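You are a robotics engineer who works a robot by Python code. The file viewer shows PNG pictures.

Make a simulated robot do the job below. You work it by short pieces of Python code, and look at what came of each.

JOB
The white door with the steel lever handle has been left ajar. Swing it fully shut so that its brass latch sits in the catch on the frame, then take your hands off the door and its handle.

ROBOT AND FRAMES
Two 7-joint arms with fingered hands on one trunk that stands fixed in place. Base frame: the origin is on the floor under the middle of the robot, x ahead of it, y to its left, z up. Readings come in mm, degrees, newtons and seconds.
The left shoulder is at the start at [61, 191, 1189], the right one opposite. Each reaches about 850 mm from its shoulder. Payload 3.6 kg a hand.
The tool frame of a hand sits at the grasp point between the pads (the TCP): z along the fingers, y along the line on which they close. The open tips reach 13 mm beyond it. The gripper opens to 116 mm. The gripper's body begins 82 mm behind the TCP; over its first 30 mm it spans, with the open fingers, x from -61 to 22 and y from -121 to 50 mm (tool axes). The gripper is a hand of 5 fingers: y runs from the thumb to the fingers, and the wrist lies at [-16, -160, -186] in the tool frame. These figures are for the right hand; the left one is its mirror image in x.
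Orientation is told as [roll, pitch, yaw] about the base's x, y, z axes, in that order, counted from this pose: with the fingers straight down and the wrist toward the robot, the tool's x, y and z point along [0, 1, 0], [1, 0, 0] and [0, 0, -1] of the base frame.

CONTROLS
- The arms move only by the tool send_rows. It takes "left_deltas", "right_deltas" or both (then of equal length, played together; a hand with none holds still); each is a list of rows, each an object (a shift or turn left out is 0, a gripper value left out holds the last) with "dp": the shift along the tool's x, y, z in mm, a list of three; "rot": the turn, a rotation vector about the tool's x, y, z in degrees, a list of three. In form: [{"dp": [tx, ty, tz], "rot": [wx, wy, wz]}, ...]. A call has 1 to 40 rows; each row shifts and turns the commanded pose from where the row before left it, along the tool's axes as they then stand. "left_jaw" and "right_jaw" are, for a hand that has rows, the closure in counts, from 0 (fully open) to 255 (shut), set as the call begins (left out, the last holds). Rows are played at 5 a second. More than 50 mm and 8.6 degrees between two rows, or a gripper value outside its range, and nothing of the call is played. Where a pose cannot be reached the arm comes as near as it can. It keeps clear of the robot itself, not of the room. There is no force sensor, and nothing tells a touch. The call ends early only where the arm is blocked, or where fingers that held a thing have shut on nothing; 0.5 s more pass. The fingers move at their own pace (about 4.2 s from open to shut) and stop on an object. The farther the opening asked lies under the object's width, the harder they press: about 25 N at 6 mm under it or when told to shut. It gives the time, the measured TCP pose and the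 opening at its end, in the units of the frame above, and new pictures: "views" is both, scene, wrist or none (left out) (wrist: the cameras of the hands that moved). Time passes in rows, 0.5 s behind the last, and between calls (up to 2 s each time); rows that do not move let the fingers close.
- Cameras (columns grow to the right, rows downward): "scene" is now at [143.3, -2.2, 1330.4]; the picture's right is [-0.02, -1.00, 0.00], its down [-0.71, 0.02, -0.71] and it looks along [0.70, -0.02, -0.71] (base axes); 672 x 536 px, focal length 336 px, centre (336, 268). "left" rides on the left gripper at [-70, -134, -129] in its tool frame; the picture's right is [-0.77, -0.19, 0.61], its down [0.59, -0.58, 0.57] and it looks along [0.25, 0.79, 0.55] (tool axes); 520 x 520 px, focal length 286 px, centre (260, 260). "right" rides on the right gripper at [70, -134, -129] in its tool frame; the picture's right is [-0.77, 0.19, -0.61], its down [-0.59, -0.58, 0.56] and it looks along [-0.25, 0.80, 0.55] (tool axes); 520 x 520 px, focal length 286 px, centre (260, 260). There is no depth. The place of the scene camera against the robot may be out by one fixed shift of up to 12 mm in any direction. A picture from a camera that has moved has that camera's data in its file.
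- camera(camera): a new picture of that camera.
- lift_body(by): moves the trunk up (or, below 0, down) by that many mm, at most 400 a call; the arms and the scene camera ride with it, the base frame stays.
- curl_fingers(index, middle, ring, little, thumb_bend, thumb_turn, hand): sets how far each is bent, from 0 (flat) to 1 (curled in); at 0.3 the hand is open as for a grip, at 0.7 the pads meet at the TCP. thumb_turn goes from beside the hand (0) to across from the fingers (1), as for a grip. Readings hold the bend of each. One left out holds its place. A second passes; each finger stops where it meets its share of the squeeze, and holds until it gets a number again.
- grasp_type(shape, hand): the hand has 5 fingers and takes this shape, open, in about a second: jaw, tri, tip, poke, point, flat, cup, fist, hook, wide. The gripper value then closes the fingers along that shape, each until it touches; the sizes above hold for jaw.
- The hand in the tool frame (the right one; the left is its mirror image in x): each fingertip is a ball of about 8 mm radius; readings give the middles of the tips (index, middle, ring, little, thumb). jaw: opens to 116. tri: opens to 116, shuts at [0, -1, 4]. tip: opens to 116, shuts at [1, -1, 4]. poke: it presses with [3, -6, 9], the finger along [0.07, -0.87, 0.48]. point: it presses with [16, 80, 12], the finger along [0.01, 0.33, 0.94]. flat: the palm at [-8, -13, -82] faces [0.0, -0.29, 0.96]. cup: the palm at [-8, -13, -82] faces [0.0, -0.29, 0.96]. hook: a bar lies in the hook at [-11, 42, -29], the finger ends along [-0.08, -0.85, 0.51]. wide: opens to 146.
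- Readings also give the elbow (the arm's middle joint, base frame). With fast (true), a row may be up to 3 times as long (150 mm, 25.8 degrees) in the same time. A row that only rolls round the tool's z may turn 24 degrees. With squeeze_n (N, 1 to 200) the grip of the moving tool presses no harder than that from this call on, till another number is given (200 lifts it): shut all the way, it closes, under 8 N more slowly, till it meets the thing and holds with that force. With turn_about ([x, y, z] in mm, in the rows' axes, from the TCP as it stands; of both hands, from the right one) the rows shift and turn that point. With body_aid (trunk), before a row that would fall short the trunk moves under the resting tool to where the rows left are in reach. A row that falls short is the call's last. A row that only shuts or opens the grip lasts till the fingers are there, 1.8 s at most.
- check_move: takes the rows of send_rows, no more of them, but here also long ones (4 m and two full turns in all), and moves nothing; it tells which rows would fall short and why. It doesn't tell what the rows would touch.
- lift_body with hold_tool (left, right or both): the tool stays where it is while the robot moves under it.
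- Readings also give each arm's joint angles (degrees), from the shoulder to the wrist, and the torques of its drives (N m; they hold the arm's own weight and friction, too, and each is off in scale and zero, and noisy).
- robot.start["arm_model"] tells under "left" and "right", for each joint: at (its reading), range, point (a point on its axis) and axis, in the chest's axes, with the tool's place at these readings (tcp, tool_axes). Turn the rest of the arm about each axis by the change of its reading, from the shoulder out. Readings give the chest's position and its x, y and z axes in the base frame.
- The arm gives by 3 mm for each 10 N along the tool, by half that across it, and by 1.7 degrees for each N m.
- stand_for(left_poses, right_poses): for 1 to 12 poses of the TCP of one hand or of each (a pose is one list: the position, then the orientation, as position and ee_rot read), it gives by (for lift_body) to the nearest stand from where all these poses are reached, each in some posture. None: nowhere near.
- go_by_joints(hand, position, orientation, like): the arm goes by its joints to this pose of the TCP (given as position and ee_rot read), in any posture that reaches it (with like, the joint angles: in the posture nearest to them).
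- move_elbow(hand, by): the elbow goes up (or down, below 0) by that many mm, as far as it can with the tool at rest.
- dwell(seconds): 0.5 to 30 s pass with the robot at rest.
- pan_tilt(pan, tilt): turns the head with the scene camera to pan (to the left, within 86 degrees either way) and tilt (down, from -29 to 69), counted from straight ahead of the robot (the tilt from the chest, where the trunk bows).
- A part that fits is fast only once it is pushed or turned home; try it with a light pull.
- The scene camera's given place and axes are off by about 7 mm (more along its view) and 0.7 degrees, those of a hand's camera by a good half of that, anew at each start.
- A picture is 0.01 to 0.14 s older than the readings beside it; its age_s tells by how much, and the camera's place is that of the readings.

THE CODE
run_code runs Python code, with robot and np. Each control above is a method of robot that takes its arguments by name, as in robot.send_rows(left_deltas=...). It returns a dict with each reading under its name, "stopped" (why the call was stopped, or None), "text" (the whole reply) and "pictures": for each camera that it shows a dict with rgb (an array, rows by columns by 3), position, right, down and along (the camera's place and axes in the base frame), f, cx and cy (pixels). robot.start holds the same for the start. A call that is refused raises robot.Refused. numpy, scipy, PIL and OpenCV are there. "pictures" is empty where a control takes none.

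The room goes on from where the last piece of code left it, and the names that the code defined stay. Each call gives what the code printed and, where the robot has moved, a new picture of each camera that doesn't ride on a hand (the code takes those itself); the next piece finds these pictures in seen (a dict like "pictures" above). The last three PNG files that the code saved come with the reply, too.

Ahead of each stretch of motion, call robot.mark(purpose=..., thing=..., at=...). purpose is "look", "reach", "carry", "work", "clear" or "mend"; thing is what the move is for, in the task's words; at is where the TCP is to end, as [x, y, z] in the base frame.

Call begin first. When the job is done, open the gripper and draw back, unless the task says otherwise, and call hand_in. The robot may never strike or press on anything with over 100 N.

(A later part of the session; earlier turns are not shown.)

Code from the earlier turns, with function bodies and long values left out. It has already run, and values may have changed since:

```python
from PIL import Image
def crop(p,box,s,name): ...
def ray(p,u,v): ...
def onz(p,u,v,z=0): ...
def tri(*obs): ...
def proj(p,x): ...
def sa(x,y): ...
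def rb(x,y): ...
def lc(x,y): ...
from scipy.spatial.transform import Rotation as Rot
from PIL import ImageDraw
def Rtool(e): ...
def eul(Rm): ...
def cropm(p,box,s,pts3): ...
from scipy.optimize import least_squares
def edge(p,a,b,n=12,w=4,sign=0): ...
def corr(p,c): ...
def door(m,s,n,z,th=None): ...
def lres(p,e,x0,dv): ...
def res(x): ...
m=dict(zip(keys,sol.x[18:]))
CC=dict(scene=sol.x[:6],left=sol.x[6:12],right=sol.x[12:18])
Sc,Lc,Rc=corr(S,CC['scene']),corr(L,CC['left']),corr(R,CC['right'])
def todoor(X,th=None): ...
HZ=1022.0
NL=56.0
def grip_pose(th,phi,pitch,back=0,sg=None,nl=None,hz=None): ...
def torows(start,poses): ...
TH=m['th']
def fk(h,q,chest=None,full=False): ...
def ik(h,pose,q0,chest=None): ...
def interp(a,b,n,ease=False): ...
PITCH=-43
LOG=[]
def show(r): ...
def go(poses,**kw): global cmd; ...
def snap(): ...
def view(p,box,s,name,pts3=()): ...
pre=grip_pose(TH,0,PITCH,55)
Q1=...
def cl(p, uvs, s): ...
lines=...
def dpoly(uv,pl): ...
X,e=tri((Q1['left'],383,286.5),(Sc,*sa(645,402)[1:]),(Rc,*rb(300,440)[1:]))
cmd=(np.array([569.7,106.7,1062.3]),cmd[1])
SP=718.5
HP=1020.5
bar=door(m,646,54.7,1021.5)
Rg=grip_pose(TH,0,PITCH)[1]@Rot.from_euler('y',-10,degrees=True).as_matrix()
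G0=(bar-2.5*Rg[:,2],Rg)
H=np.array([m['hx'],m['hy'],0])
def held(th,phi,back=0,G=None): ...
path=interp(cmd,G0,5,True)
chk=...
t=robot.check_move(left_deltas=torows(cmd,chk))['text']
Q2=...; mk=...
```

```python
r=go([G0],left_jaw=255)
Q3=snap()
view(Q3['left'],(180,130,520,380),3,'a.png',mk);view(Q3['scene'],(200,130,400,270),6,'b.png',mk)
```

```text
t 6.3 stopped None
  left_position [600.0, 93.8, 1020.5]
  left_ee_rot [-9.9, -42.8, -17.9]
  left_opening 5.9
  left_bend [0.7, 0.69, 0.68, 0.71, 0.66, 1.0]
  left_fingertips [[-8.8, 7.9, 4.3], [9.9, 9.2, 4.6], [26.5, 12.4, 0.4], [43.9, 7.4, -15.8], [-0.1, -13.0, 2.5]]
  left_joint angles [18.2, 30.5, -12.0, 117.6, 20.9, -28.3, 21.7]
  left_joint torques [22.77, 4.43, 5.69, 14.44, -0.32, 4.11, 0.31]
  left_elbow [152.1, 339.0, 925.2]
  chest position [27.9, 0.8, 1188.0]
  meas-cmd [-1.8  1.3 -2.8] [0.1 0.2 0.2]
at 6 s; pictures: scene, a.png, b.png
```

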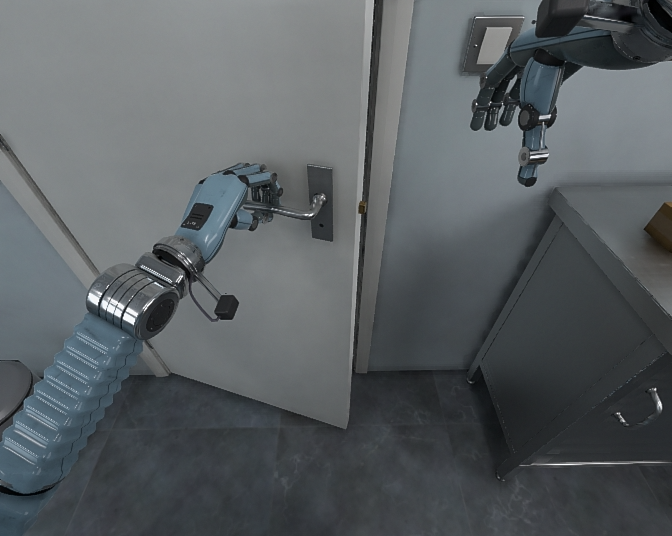

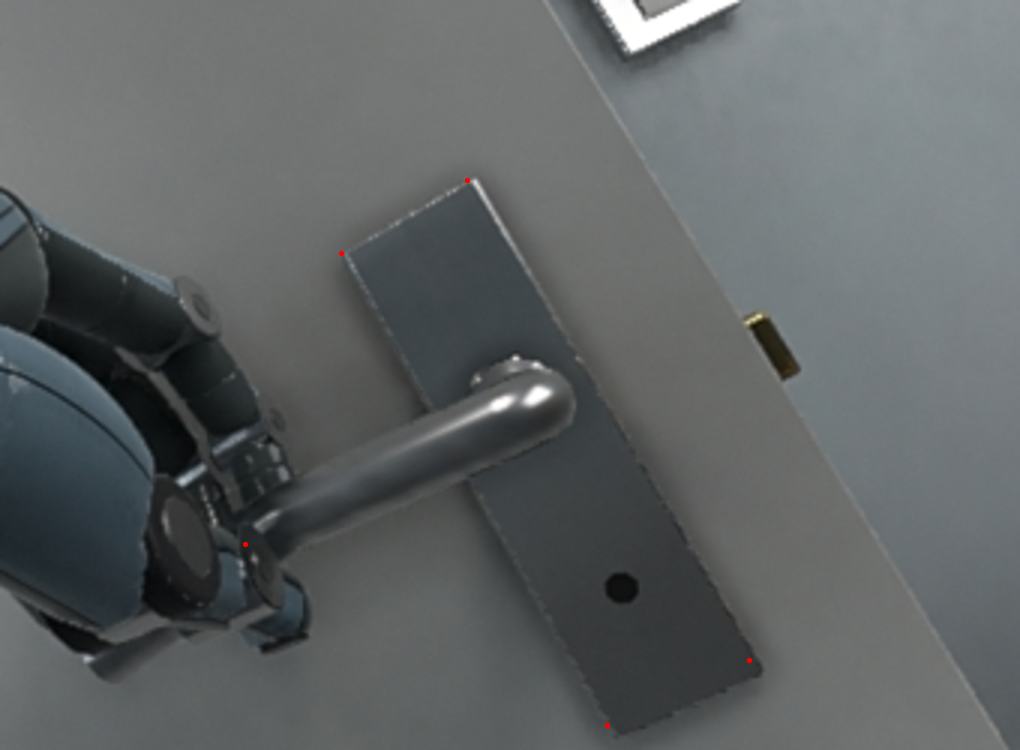

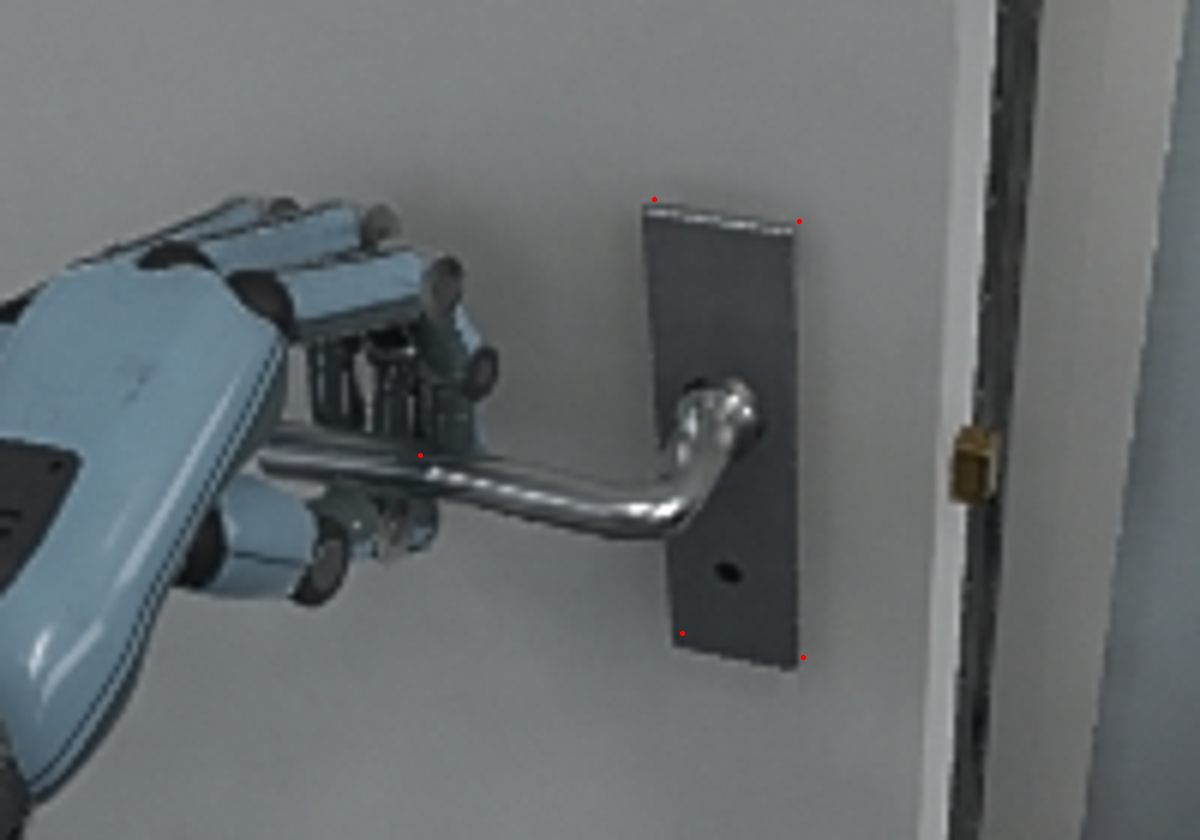

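```python
def jac(r):
    ch=(r['chest position'],r['chest axes'])
    p,Rm,ax,pt=fk('left',r['left_joint angles'],ch,True)
    return np.array([np.cross(a,(p-q)/1000) for a,q in zip(ax,pt)]),ax,pt,p,Rm
r0,r1=LOG[-2][1],LOG[-1][1]
J=jac(r1)[0];dt=np.array(r1['left_joint torques'])-r0['left_joint torques']
F=np.linalg.lstsq(J,dt,rcond=None)[0];print('force by hand',F.round(1),'tool',(Rg.T@F).round(1),(J@F-dt).round(2))
def tool(r,X):return (Rtool(r['left_ee_rot']).T@(X-np.array(r['left_position']))).round(1)
def lq(x,y):return (180+x/3,130+y/3)
def sq(x,y):return (200+x/6,130+y/6)
for Q,rr,lp,sp,key in[(Q2,r0,[(105,660),(180,608),(280,531),(400,472),(500,428)],[(280,436),(420,453),(500,471),(600,495)],[(620,591),(735,560)]),
   (Q3,r1,[(98,662),(175,612),(280,527),(400,468),(500,423)],[(280,449),(420,467),(500,487),(600,510)],[(621,588),(729,572)])]:
    X,e=tri((Q['left'],*lq(*key[0])),(Q['scene'],*sq(*key[1])));print('key',todoor(X),e)
    ln=[(Q['left'],np.array([lq(*a) for a in lp])),(Q['scene'],np.array([sq(*a) for a in sp]))]
    for s in(618,636,646,655,680):
        o=least_squares(lambda x:[dpoly(proj(p,door(m,s,*x)),pl) for p,pl in ln],[56,1022]);print(s,o.x.round(1),tool(rr,door(m,s,*o.x)))
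def tipsof(r):return np.array(r['left_position'])+np.array(r['left_fingertips'])@Rtool(r['left_ee_rot']).T
a=cropm(Q2['left'],(200,230,320,380),5,tipsof(r0));b=cropm(Q3['left'],(200,230,320,380),5,tipsof(r1))
im=Image.new('RGB',(1200,750));im.paste(a,(0,0));im.paste(b,(600,0));im.save('a.png')
a=cropm(Q2['scene'],(235,165,295,240),10,tipsof(r0));b=cropm(Q3['scene'],(235,165,295,240),10,tipsof(r1))
im=Image.new('RGB',(1200,750));im.paste(a,(0,0));im.paste(b,(600,0));im.save('b.png')
view(Q3['right'],(0,0,260,300),3,'c.png')
```

```text
force by hand [ 0.4 -2.8 10.5] tool [-3.7  8.  -6.3] [-0.34 -0.53  0.26 -0.22  0.18  0.72  0.02]
key [717.8   4.5 964.8] [0.5, 0.5]
618 [  49.7 1016.8] [27.   1.6  4.8]
636 [  52.1 1019.7] [8.7 1.7 4.2]
646 [  53.7 1021.5] [-1.6  1.7  3.6]
655 [  55.9 1022.8] [-10.9   1.    2.7]
680 [  57.  1022.3] [-35.6  -0.3   6.7]
key [718.3  10.7 964.6] [0.8, 0.8]
618 [  53.1 1014.7] [27.8  0.1  3.3]
636 [  55.6 1017.7] [9.4 0.2 2.5]
646 [  57.4 1019.6] [-0.9  0.2  1.6]
655 [  60.2 1021.4] [-10.3  -0.6  -0. ]
680 [  61.9 1021. ] [-35.1  -2.2   3.4]
at 6 s; pictures: a.png, b.png, c.png
```

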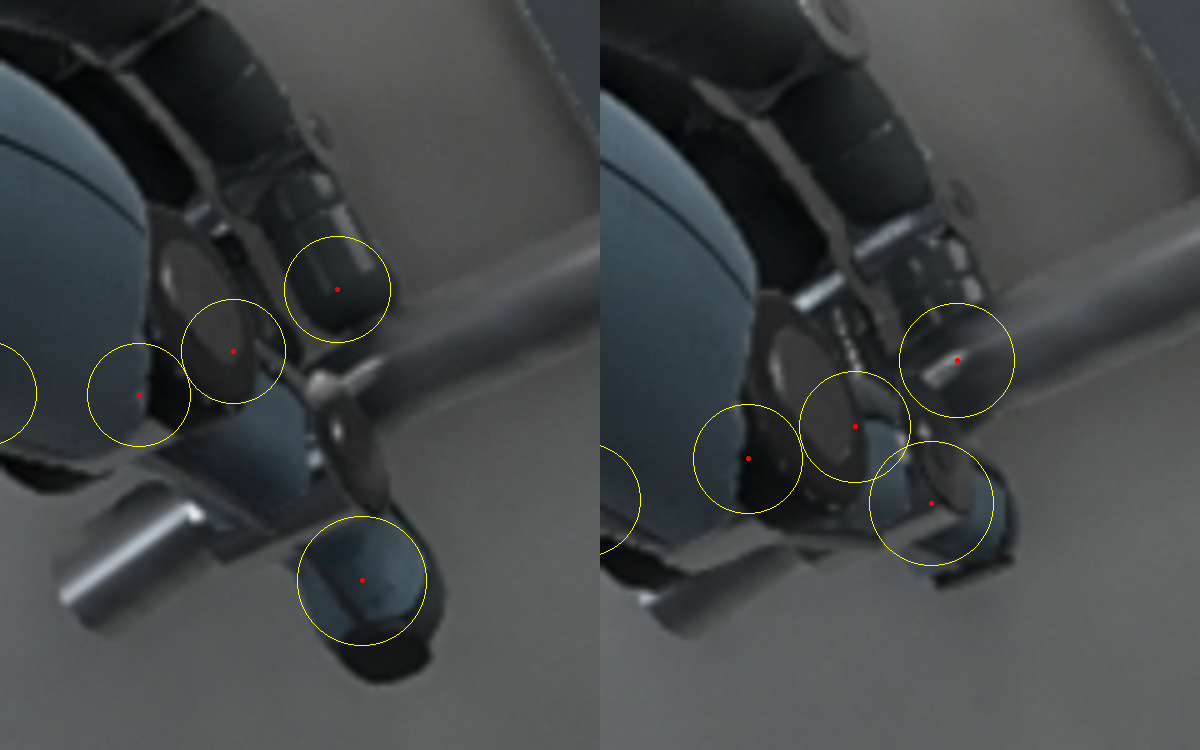

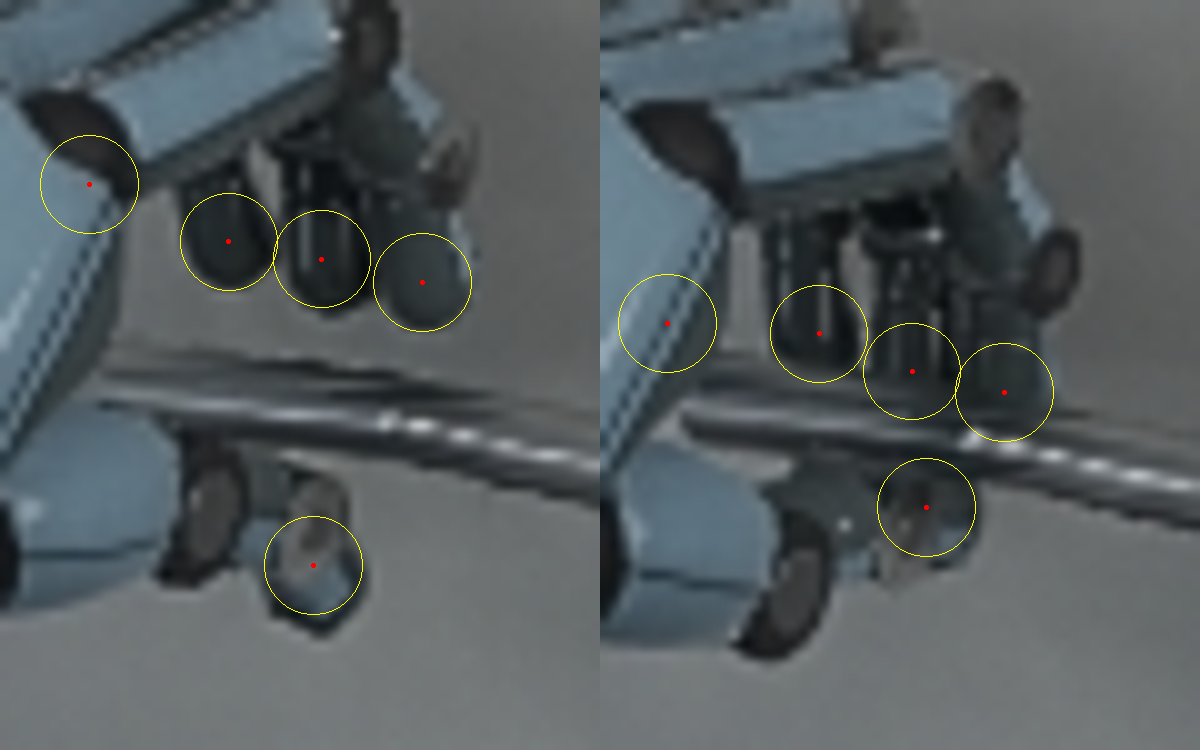

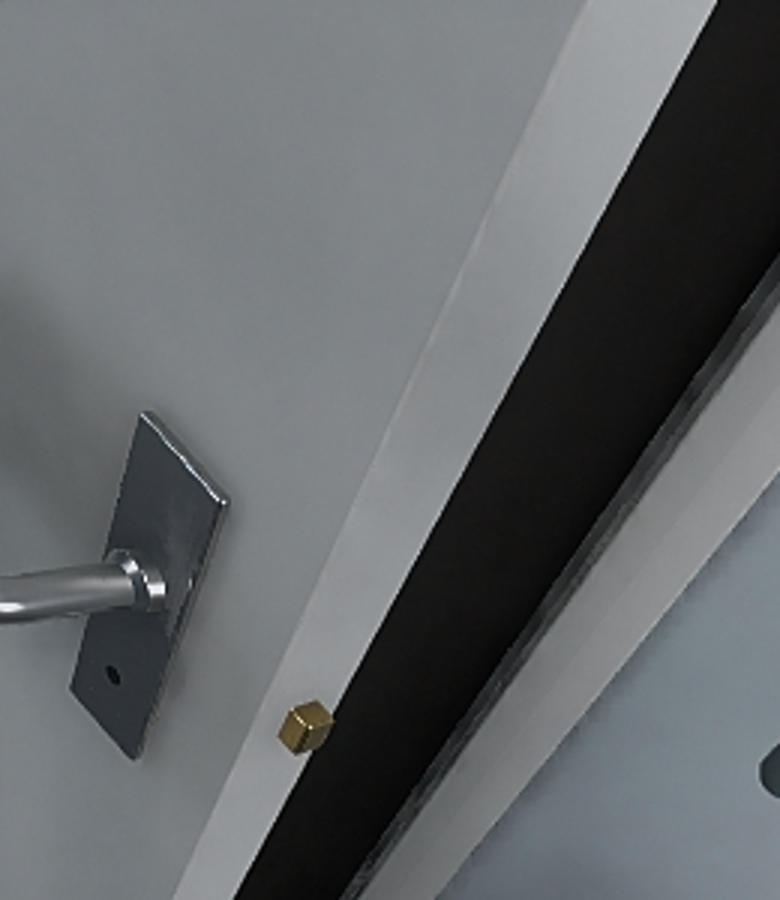

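```python
robot.mark(purpose='work',thing='steel lever handle',at=[float(v) for v in held(TH,18)[0]])
r=go([held(TH,f) for f in(4,9,14,18)])
Q4=snap()
def force(r,r0):
    J=jac(r)[0];dt=np.array(r['left_joint torques'])-r0['left_joint torques']
    return np.linalg.lstsq(J,dt,rcond=None)[0].round(1)
print('F',force(r,r0))
view(Q4['left'],(180,130,520,380),3,'a.png');view(Q4['scene'],(200,130,400,270),6,'b.png');view(Q4['right'],(0,120,180,290),5,'c.png')
```

```text
t 8.1 stopped None
  left_position [600.9, 91.5, 1000.7]
  left_ee_rot [-33.4, -40.5, -2.6]
  left_opening 5.2
  left_bend [0.7, 0.7, 0.68, 0.71, 0.66, 1.0]
  left_fingertips [[-8.1, 7.3, 4.7], [9.8, 7.3, 5.5], [26.5, 12.4, 0.4], [44.1, 8.6, -16.2], [-0.1, -13.0, 2.5]]
  left_joint angles [14.8, 26.0, -10.4, 113.0, 27.3, -21.1, 27.3]
  left_joint torques [15.54, 4.89, 4.16, 9.66, -0.16, 2.28, 0.23]
  left_elbow [133.7, 317.1, 912.9]
  chest position [27.0, -0.9, 1188.1]
  meas-cmd [-0.1  1.6  0.1] [ 0.4 -0.1 -0.2]
F [-3.1  1.   0. ]
at 8 s; pictures: scene, a.png, b.png, c.png
```

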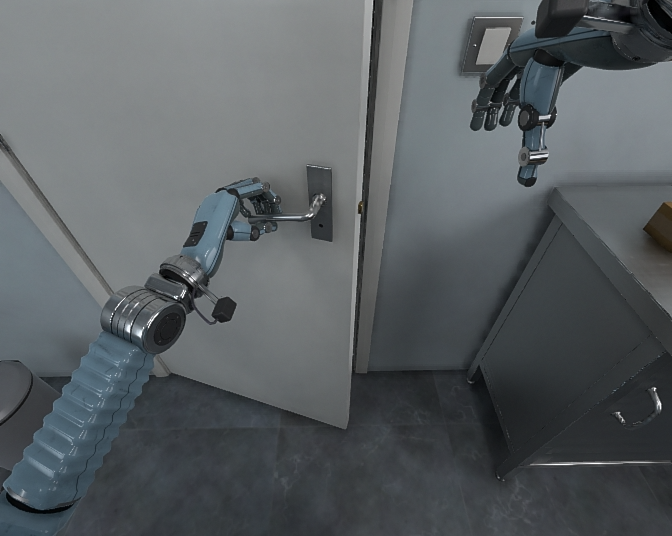

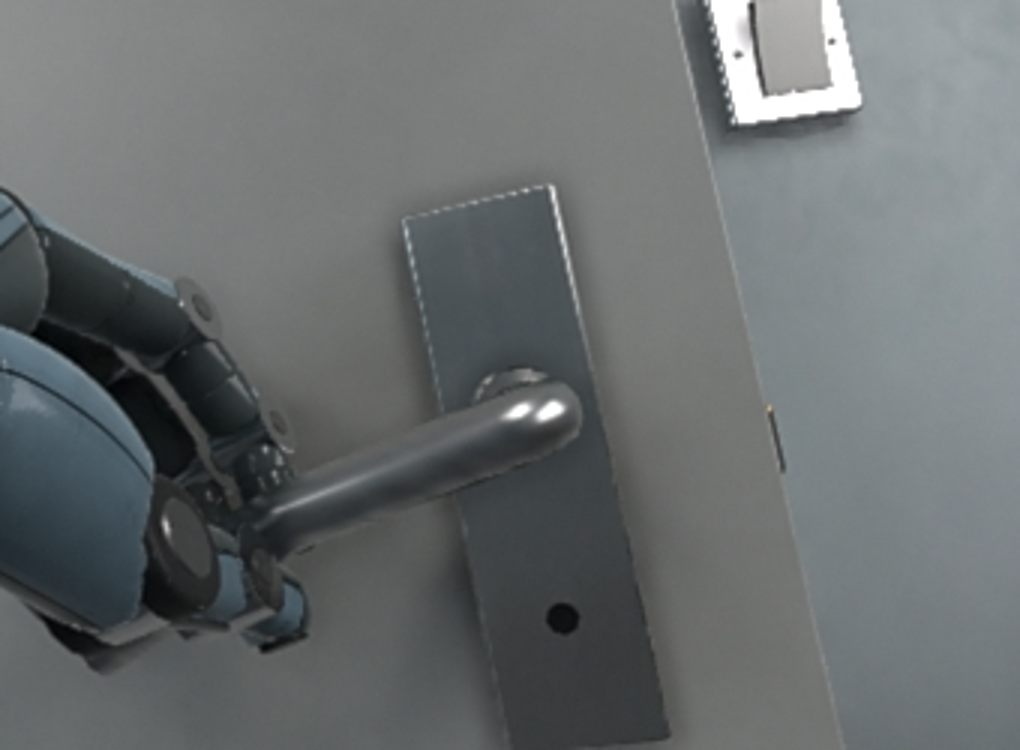

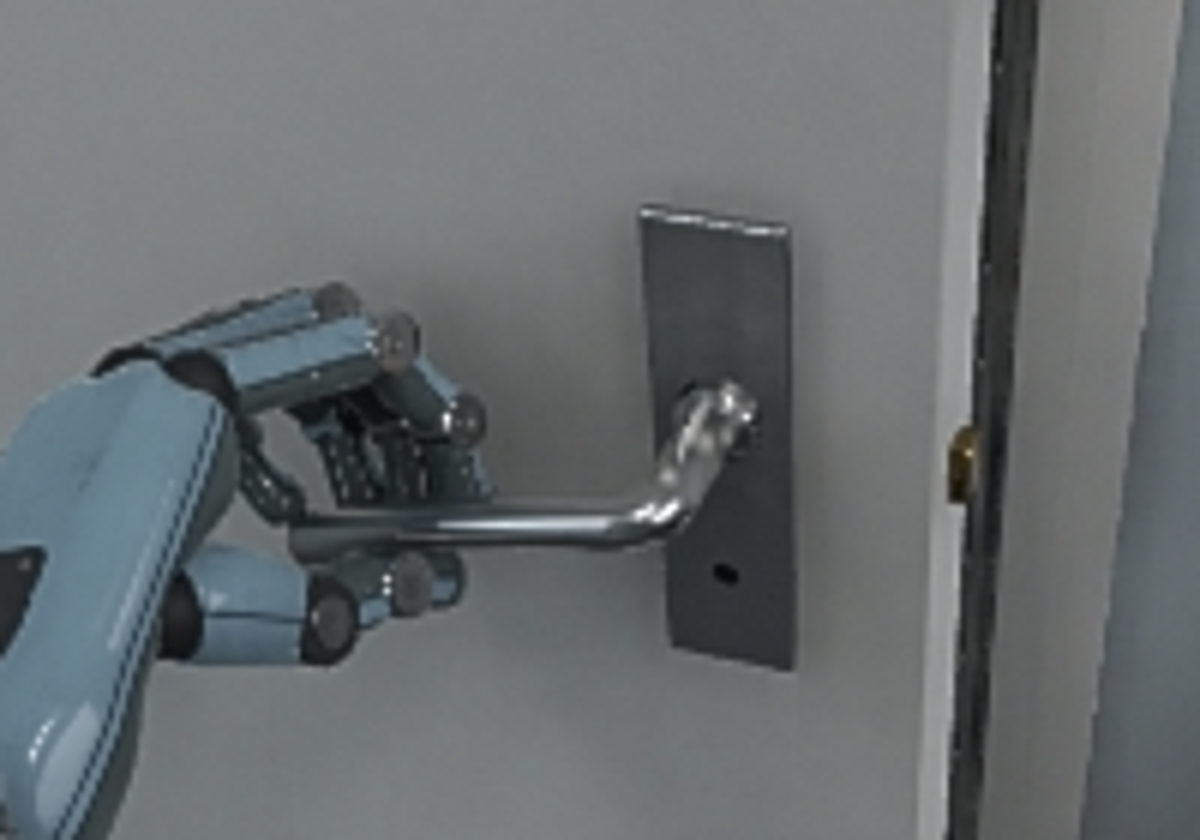

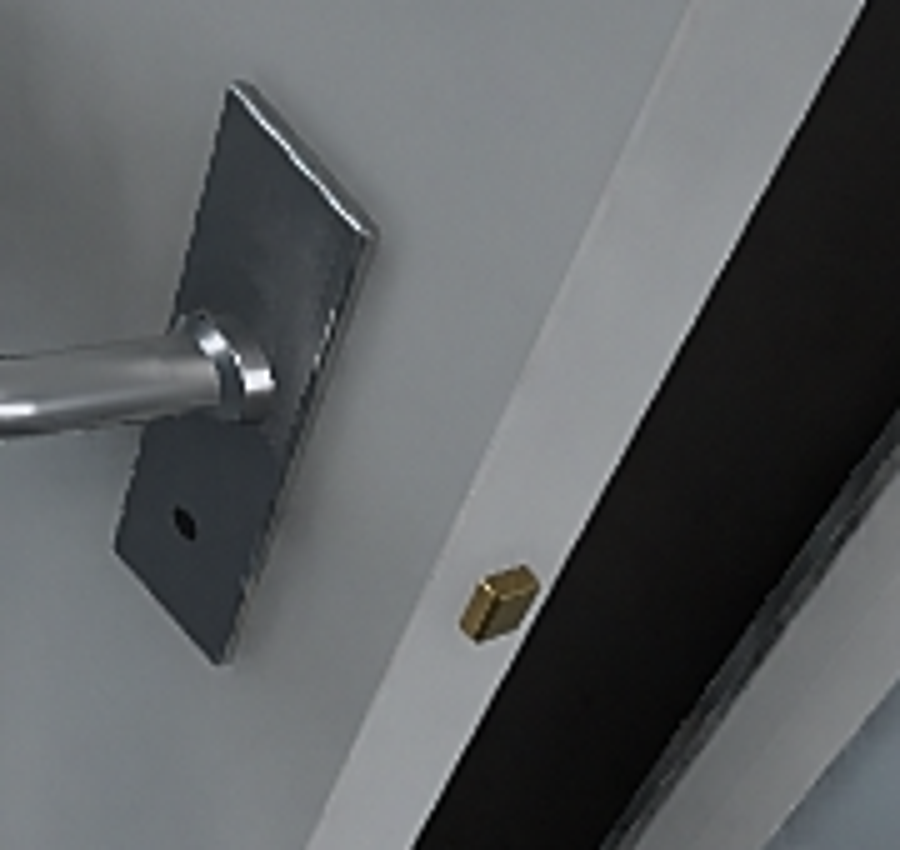

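```python
robot.mark(purpose='work',thing='steel lever handle',at=[float(v) for v in held(TH,35)[0]])
r=go([held(TH,f) for f in(22,27,32,35)])
Q5=snap()
print('F',force(r,r0))
view(Q5['left'],(180,130,520,380),3,'a.png');view(Q5['scene'],(200,130,400,270),6,'b.png');view(Q5['right'],(0,120,180,290),5,'c.png')
```

```text
t 9.4 stopped None
  left_position [595.9, 80.9, 980.9]
  left_ee_rot [-53.0, -34.4, 9.7]
  left_opening 8.7
  left_bend [0.71, 0.71, 0.68, 0.7, 0.64, 1.0]
  left_fingertips [[-8.0, 4.4, 4.2], [10.8, 5.4, 3.8], [26.8, 10.7, -0.7], [44.5, 11.9, -17.1], [0.0, -8.5, 3.4]]
  left_joint angles [12.1, 20.4, -10.1, 108.9, 32.5, -15.4, 32.2]
  left_joint torques [17.03, 3.29, 4.08, 12.0, 0.33, 2.77, 0.5]
  left_elbow [117.9, 293.7, 896.9]
  chest position [27.0, -0.8, 1188.0]
  meas-cmd [-2.3 -0.6 -0.1] [ 0.7 -0.3  0.1]
F [-5.5 -0.7  3.6]
at 9 s; pictures: scene, a.png, b.png, c.png
```

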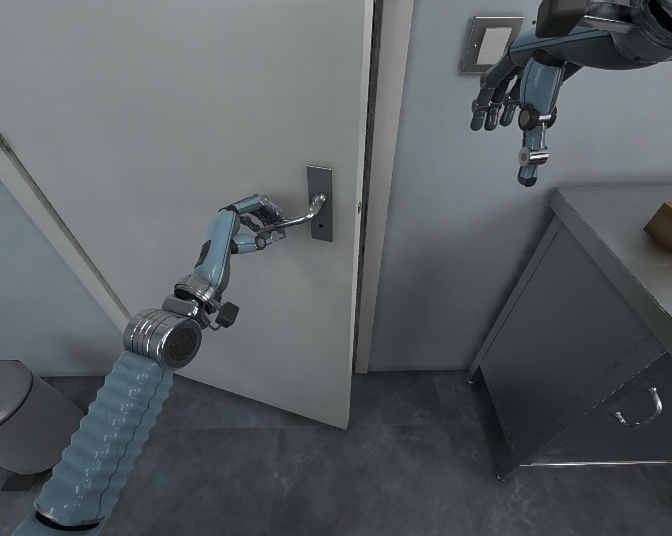

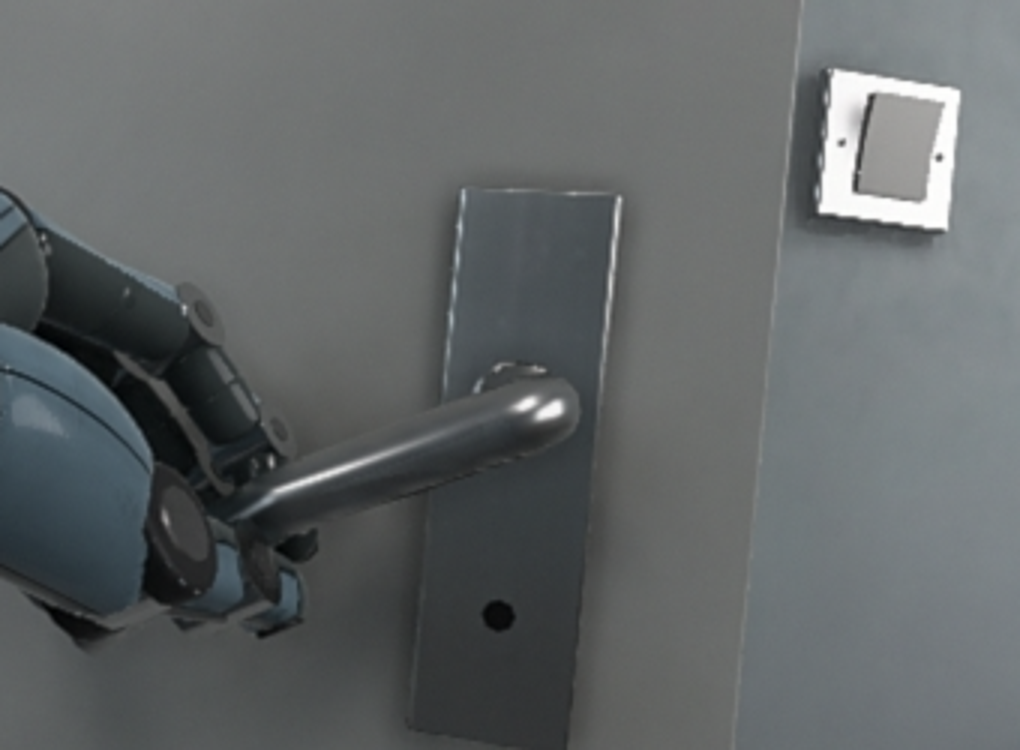

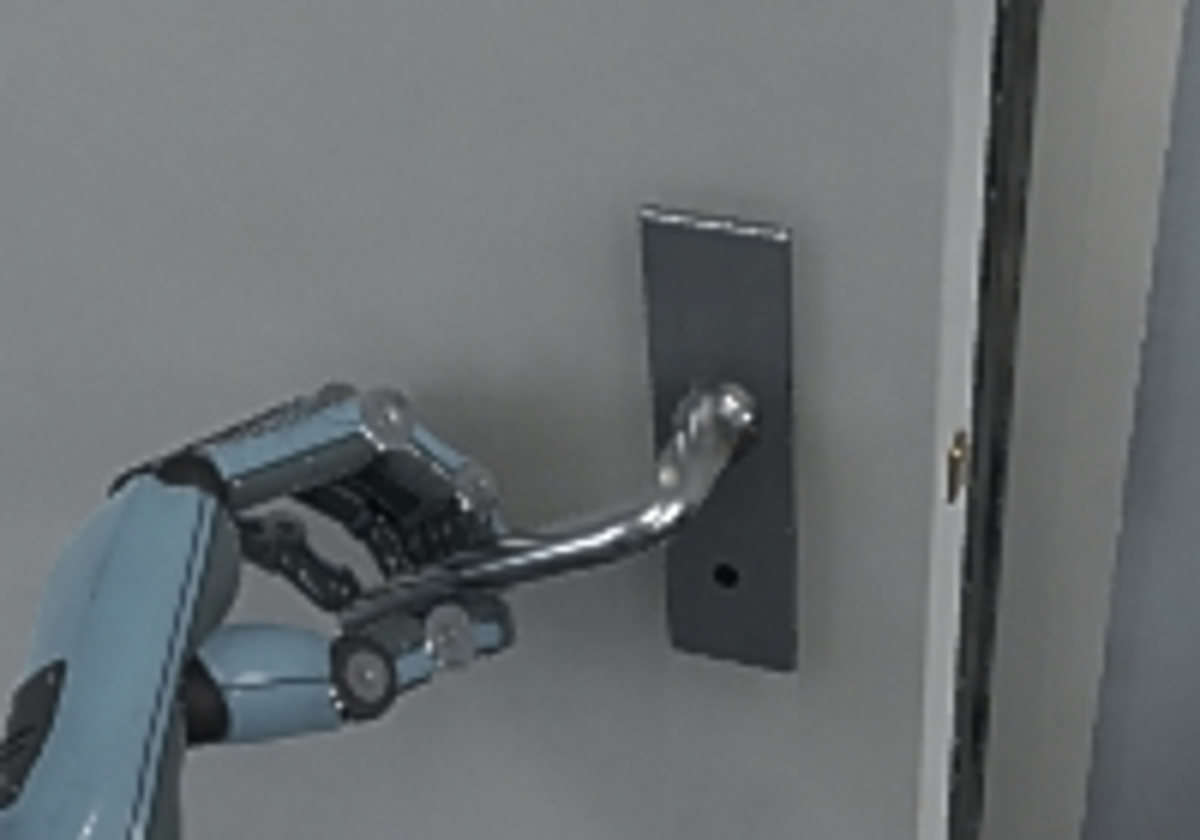

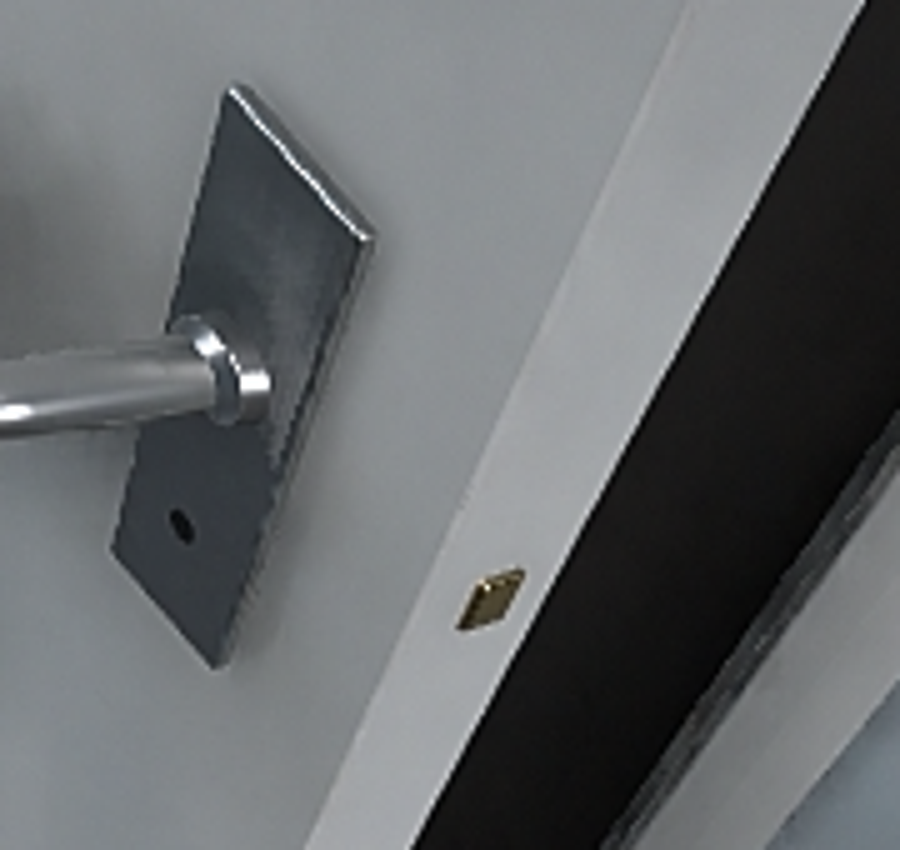

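```python
r5=LOG[-1][1]
for nm,a,b in[('PIP',(201,313),(386,418)),('DIP',(280,435),(478,486)),('tIP',(259,565),(450,636)),('tMP',(183,530),(364,677))]:
    X,e=tri((Q5['left'],*lq(*a)),(Q5['scene'],*sq(*b)));print(nm,tool(r5,X),e)
ln=[(Q5['left'],np.array([lq(*a) for a in[(70,628),(255,513),(300,490),(400,458),(500,425)]])),(Q5['scene'],np.array([sq(*a) for a in[(345,625),(420,590),(480,571),(550,553),(620,536)]]))]
Rt=Rtool(r5['left_ee_rot']);pt=np.array(r5['left_position'])
for x in(-40,-20,-8,0,10,27,38):
    o=least_squares(lambda u:[dpoly(proj(p,pt+Rt@np.r_[x,u]),pl) for p,pl in ln],[0,0]);print(x,o.x.round(1),todoor(pt+Rt@np.r_[x,o.x]))
view(Q5['left'],(170,210,330,370),6,'a.png');view(Q5['scene'],(225,185,305,260),12,'b.png')
print(r5['text'])
```

```text
PIP [-20.6  38.  -35.2] [0.7, 0.7]
DIP [-16.2  23.8  -4.3] [1.5, 1.5]
tIP [ -6.7 -17.6 -13.8] [1.2, 1.2]
tMP [-11.  -32.6 -45.2] [1.1, 1.1]
-40 [-1.8  1.8] [ 689.8   63.3 1005.3]
-20 [-0.4 -5.6] [670.4  64.9 996.6]
-8 [ 1.2 -6.7] [660.2  63.  990.2]
0 [ 2.6 -6.3] [654.   60.7 985.5]
10 [ 4.4 -5.3] [646.4  57.6 979.4]
27 [ 6.7 -4.6] [633.3  53.4 969.1]
38 [ 7.2 -4.9] [624.7  51.9 962.4]
t: 9.4
left_position: [595.9, 80.9, 980.9]
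left_ee_rot: [-53.0, -34.4, 9.7]
left_opening: 8.7
left_shape: jaw
left_bend: [0.71, 0.71, 0.68, 0.7, 0.64, 1.0]
left_fingertips: [[-8.0, 4.4, 4.2], [10.8, 5.4, 3.8], [26.8, 10.7, -0.7], [44.5, 11.9, -17.1], [0.0, -8.5, 3.4]]
left_joint angles: [12.1, 20.4, -10.1, 108.9, 32.5, -15.4, 32.2]
left_joint torques: [17.03, 3.29, 4.08, 12.0, 0.33, 2.77, 0.5]
left_elbow: [117.9, 293.7, 896.9]
right_position: [507.4, -206.1, 1167.0]
right_ee_rot: [0.0, 0.1, 0.0]
right_opening: 116.1
right_shape: jaw
right_bend: [0.3, 0.3, 0.3, 0.3, 0.3, 0.98]
right_fingertips: [[8.8, 66.2, 4.6], [-9.5, 66.0, 4.6], [-28.2, 66.4, -0.4], [-43.5, 66.1, -20.0], [0.3, -66.7, 4.4]]
right_joint angles: [60.7, 62.7, -9.7, 126.1, 60.4, -107.5, 51.2]
right_joint torques: [10.1, 5.66, 8.32, -1.51, -0.74, 0.67, -0.03]
right_elbow: [271.2, -424.8, 1159.0]
left joints allow a turn about the tool's z of: [300.0, -20.0]
trunk travel left (down, up): [-380.0, 383.0]
chest position: [27.0, -0.8, 1188.0]
chest axes: [[0.9957, 0.0002, -0.0925], [-0.0002, 1.0, 0.0004], [0.0925, -0.0004, 0.9957]]
head pan, tilt: [-1.3, 45.1]
at 9 s; pictures: a.png, b.png
```

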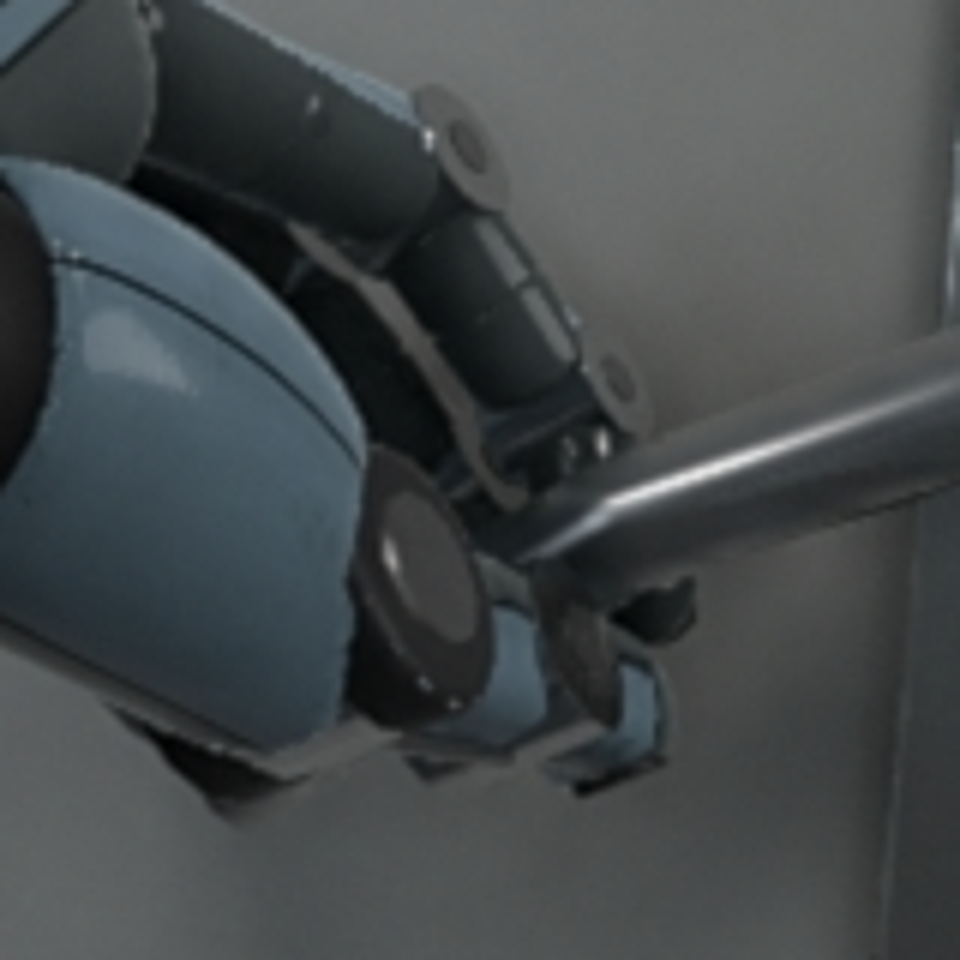

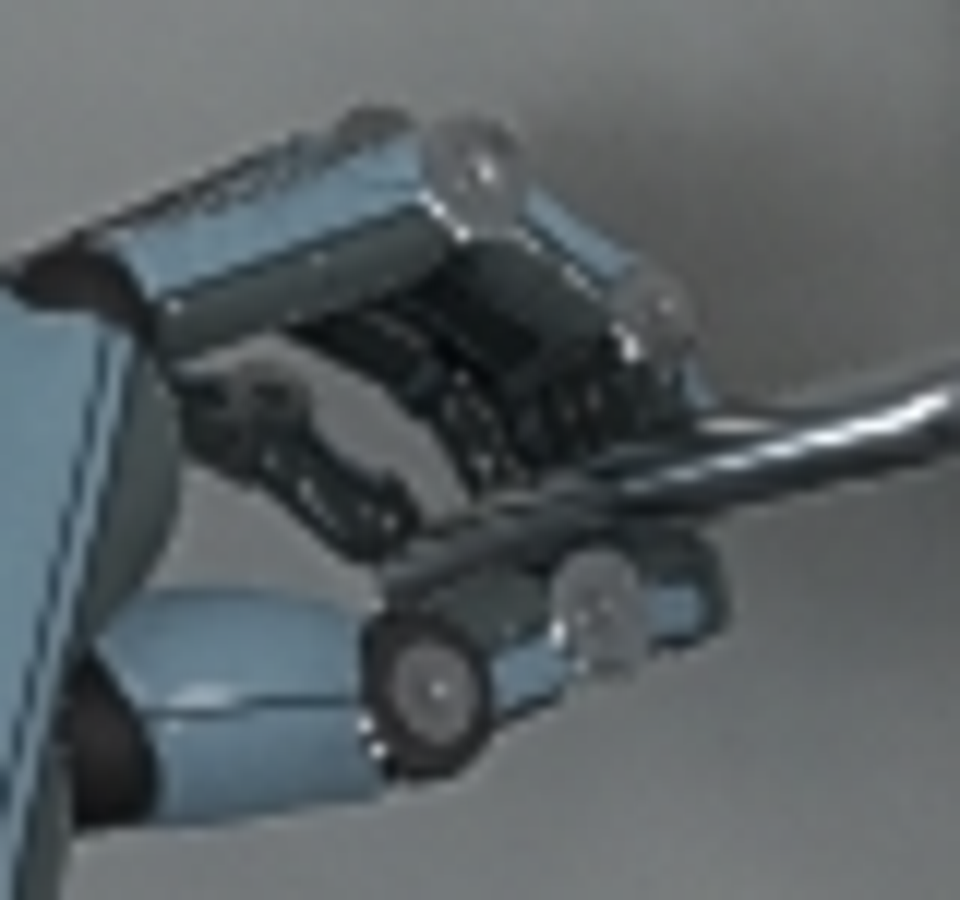

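```python
H=door(m,0,-20,0);print(H)
n=10;ts=np.linspace(0,1,n+1)[1:];es=0.25*ts+0.75*(3*ts**2-2*ts**3)
path=[held(TH+(4.5-TH)*e,35+6*min(1,t*2.5)) for e,t in zip(es,ts)]
chk=path+[held(t,41) for t in(3,1,-1,-2.5)]+[held(-2.5,f) for f in np.linspace(34,0,6)]
t=robot.check_move(left_deltas=torows(cmd,chk))['text'];print(t)
if t.startswith('every row'):
    robot.mark(purpose='work',thing='white door',at=[float(v) for v in path[-1][0]])
    r=go(path)
    Q6=snap()
    print('F',force(r,r0))
    view(Q6['left'],(180,130,520,380),3,'a.png');view(Q6['scene'],(240,90,440,230),6,'b.png');view(Q6['right'],(0,60,300,330),4,'c.png')
```

```text
[874.68192064 682.4993367    0.        ]
every row is in reach
left fingertips at the last pose, as now bent (base frame): [[831.0, 27.0, 1024.0], [833.0, 45.0, 1023.0], [836.0, 62.0, 1027.0], [826.0, 82.0, 1038.0], [821.0, 35.0, 1015.0]]
t 11.9 stopped None
  left_position [745.5, 31.0, 974.9]
  left_ee_rot [-60.2, -30.8, 26.9]
  left_opening 9.7
  left_bend [0.71, 0.7, 0.71, 0.68, 0.63, 1.0]
  left_fingertips [[-8.2, 5.6, 3.7], [10.2, 6.0, 4.0], [27.1, 6.7, -0.6], [43.9, 14.6, -16.8], [-0.7, -9.4, 3.3]]
  left_joint angles [35.2, -6.0, 4.9, 74.6, 5.2, -7.1, 37.7]
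  left_joint torques [23.71, -0.7, -0.72, 11.62, -0.17, 1.68, -0.15]
  left_elbow [224.8, 142.7, 924.4]
  chest position [28.9, -1.2, 1186.7]
  meas-cmd [-1.1  2.1  0.1] [-0.3  0.1 -0.2]
F [  7.7 -11.9   5.1]
at 12 s; pictures: scene, a.png, b.png, c.png
```

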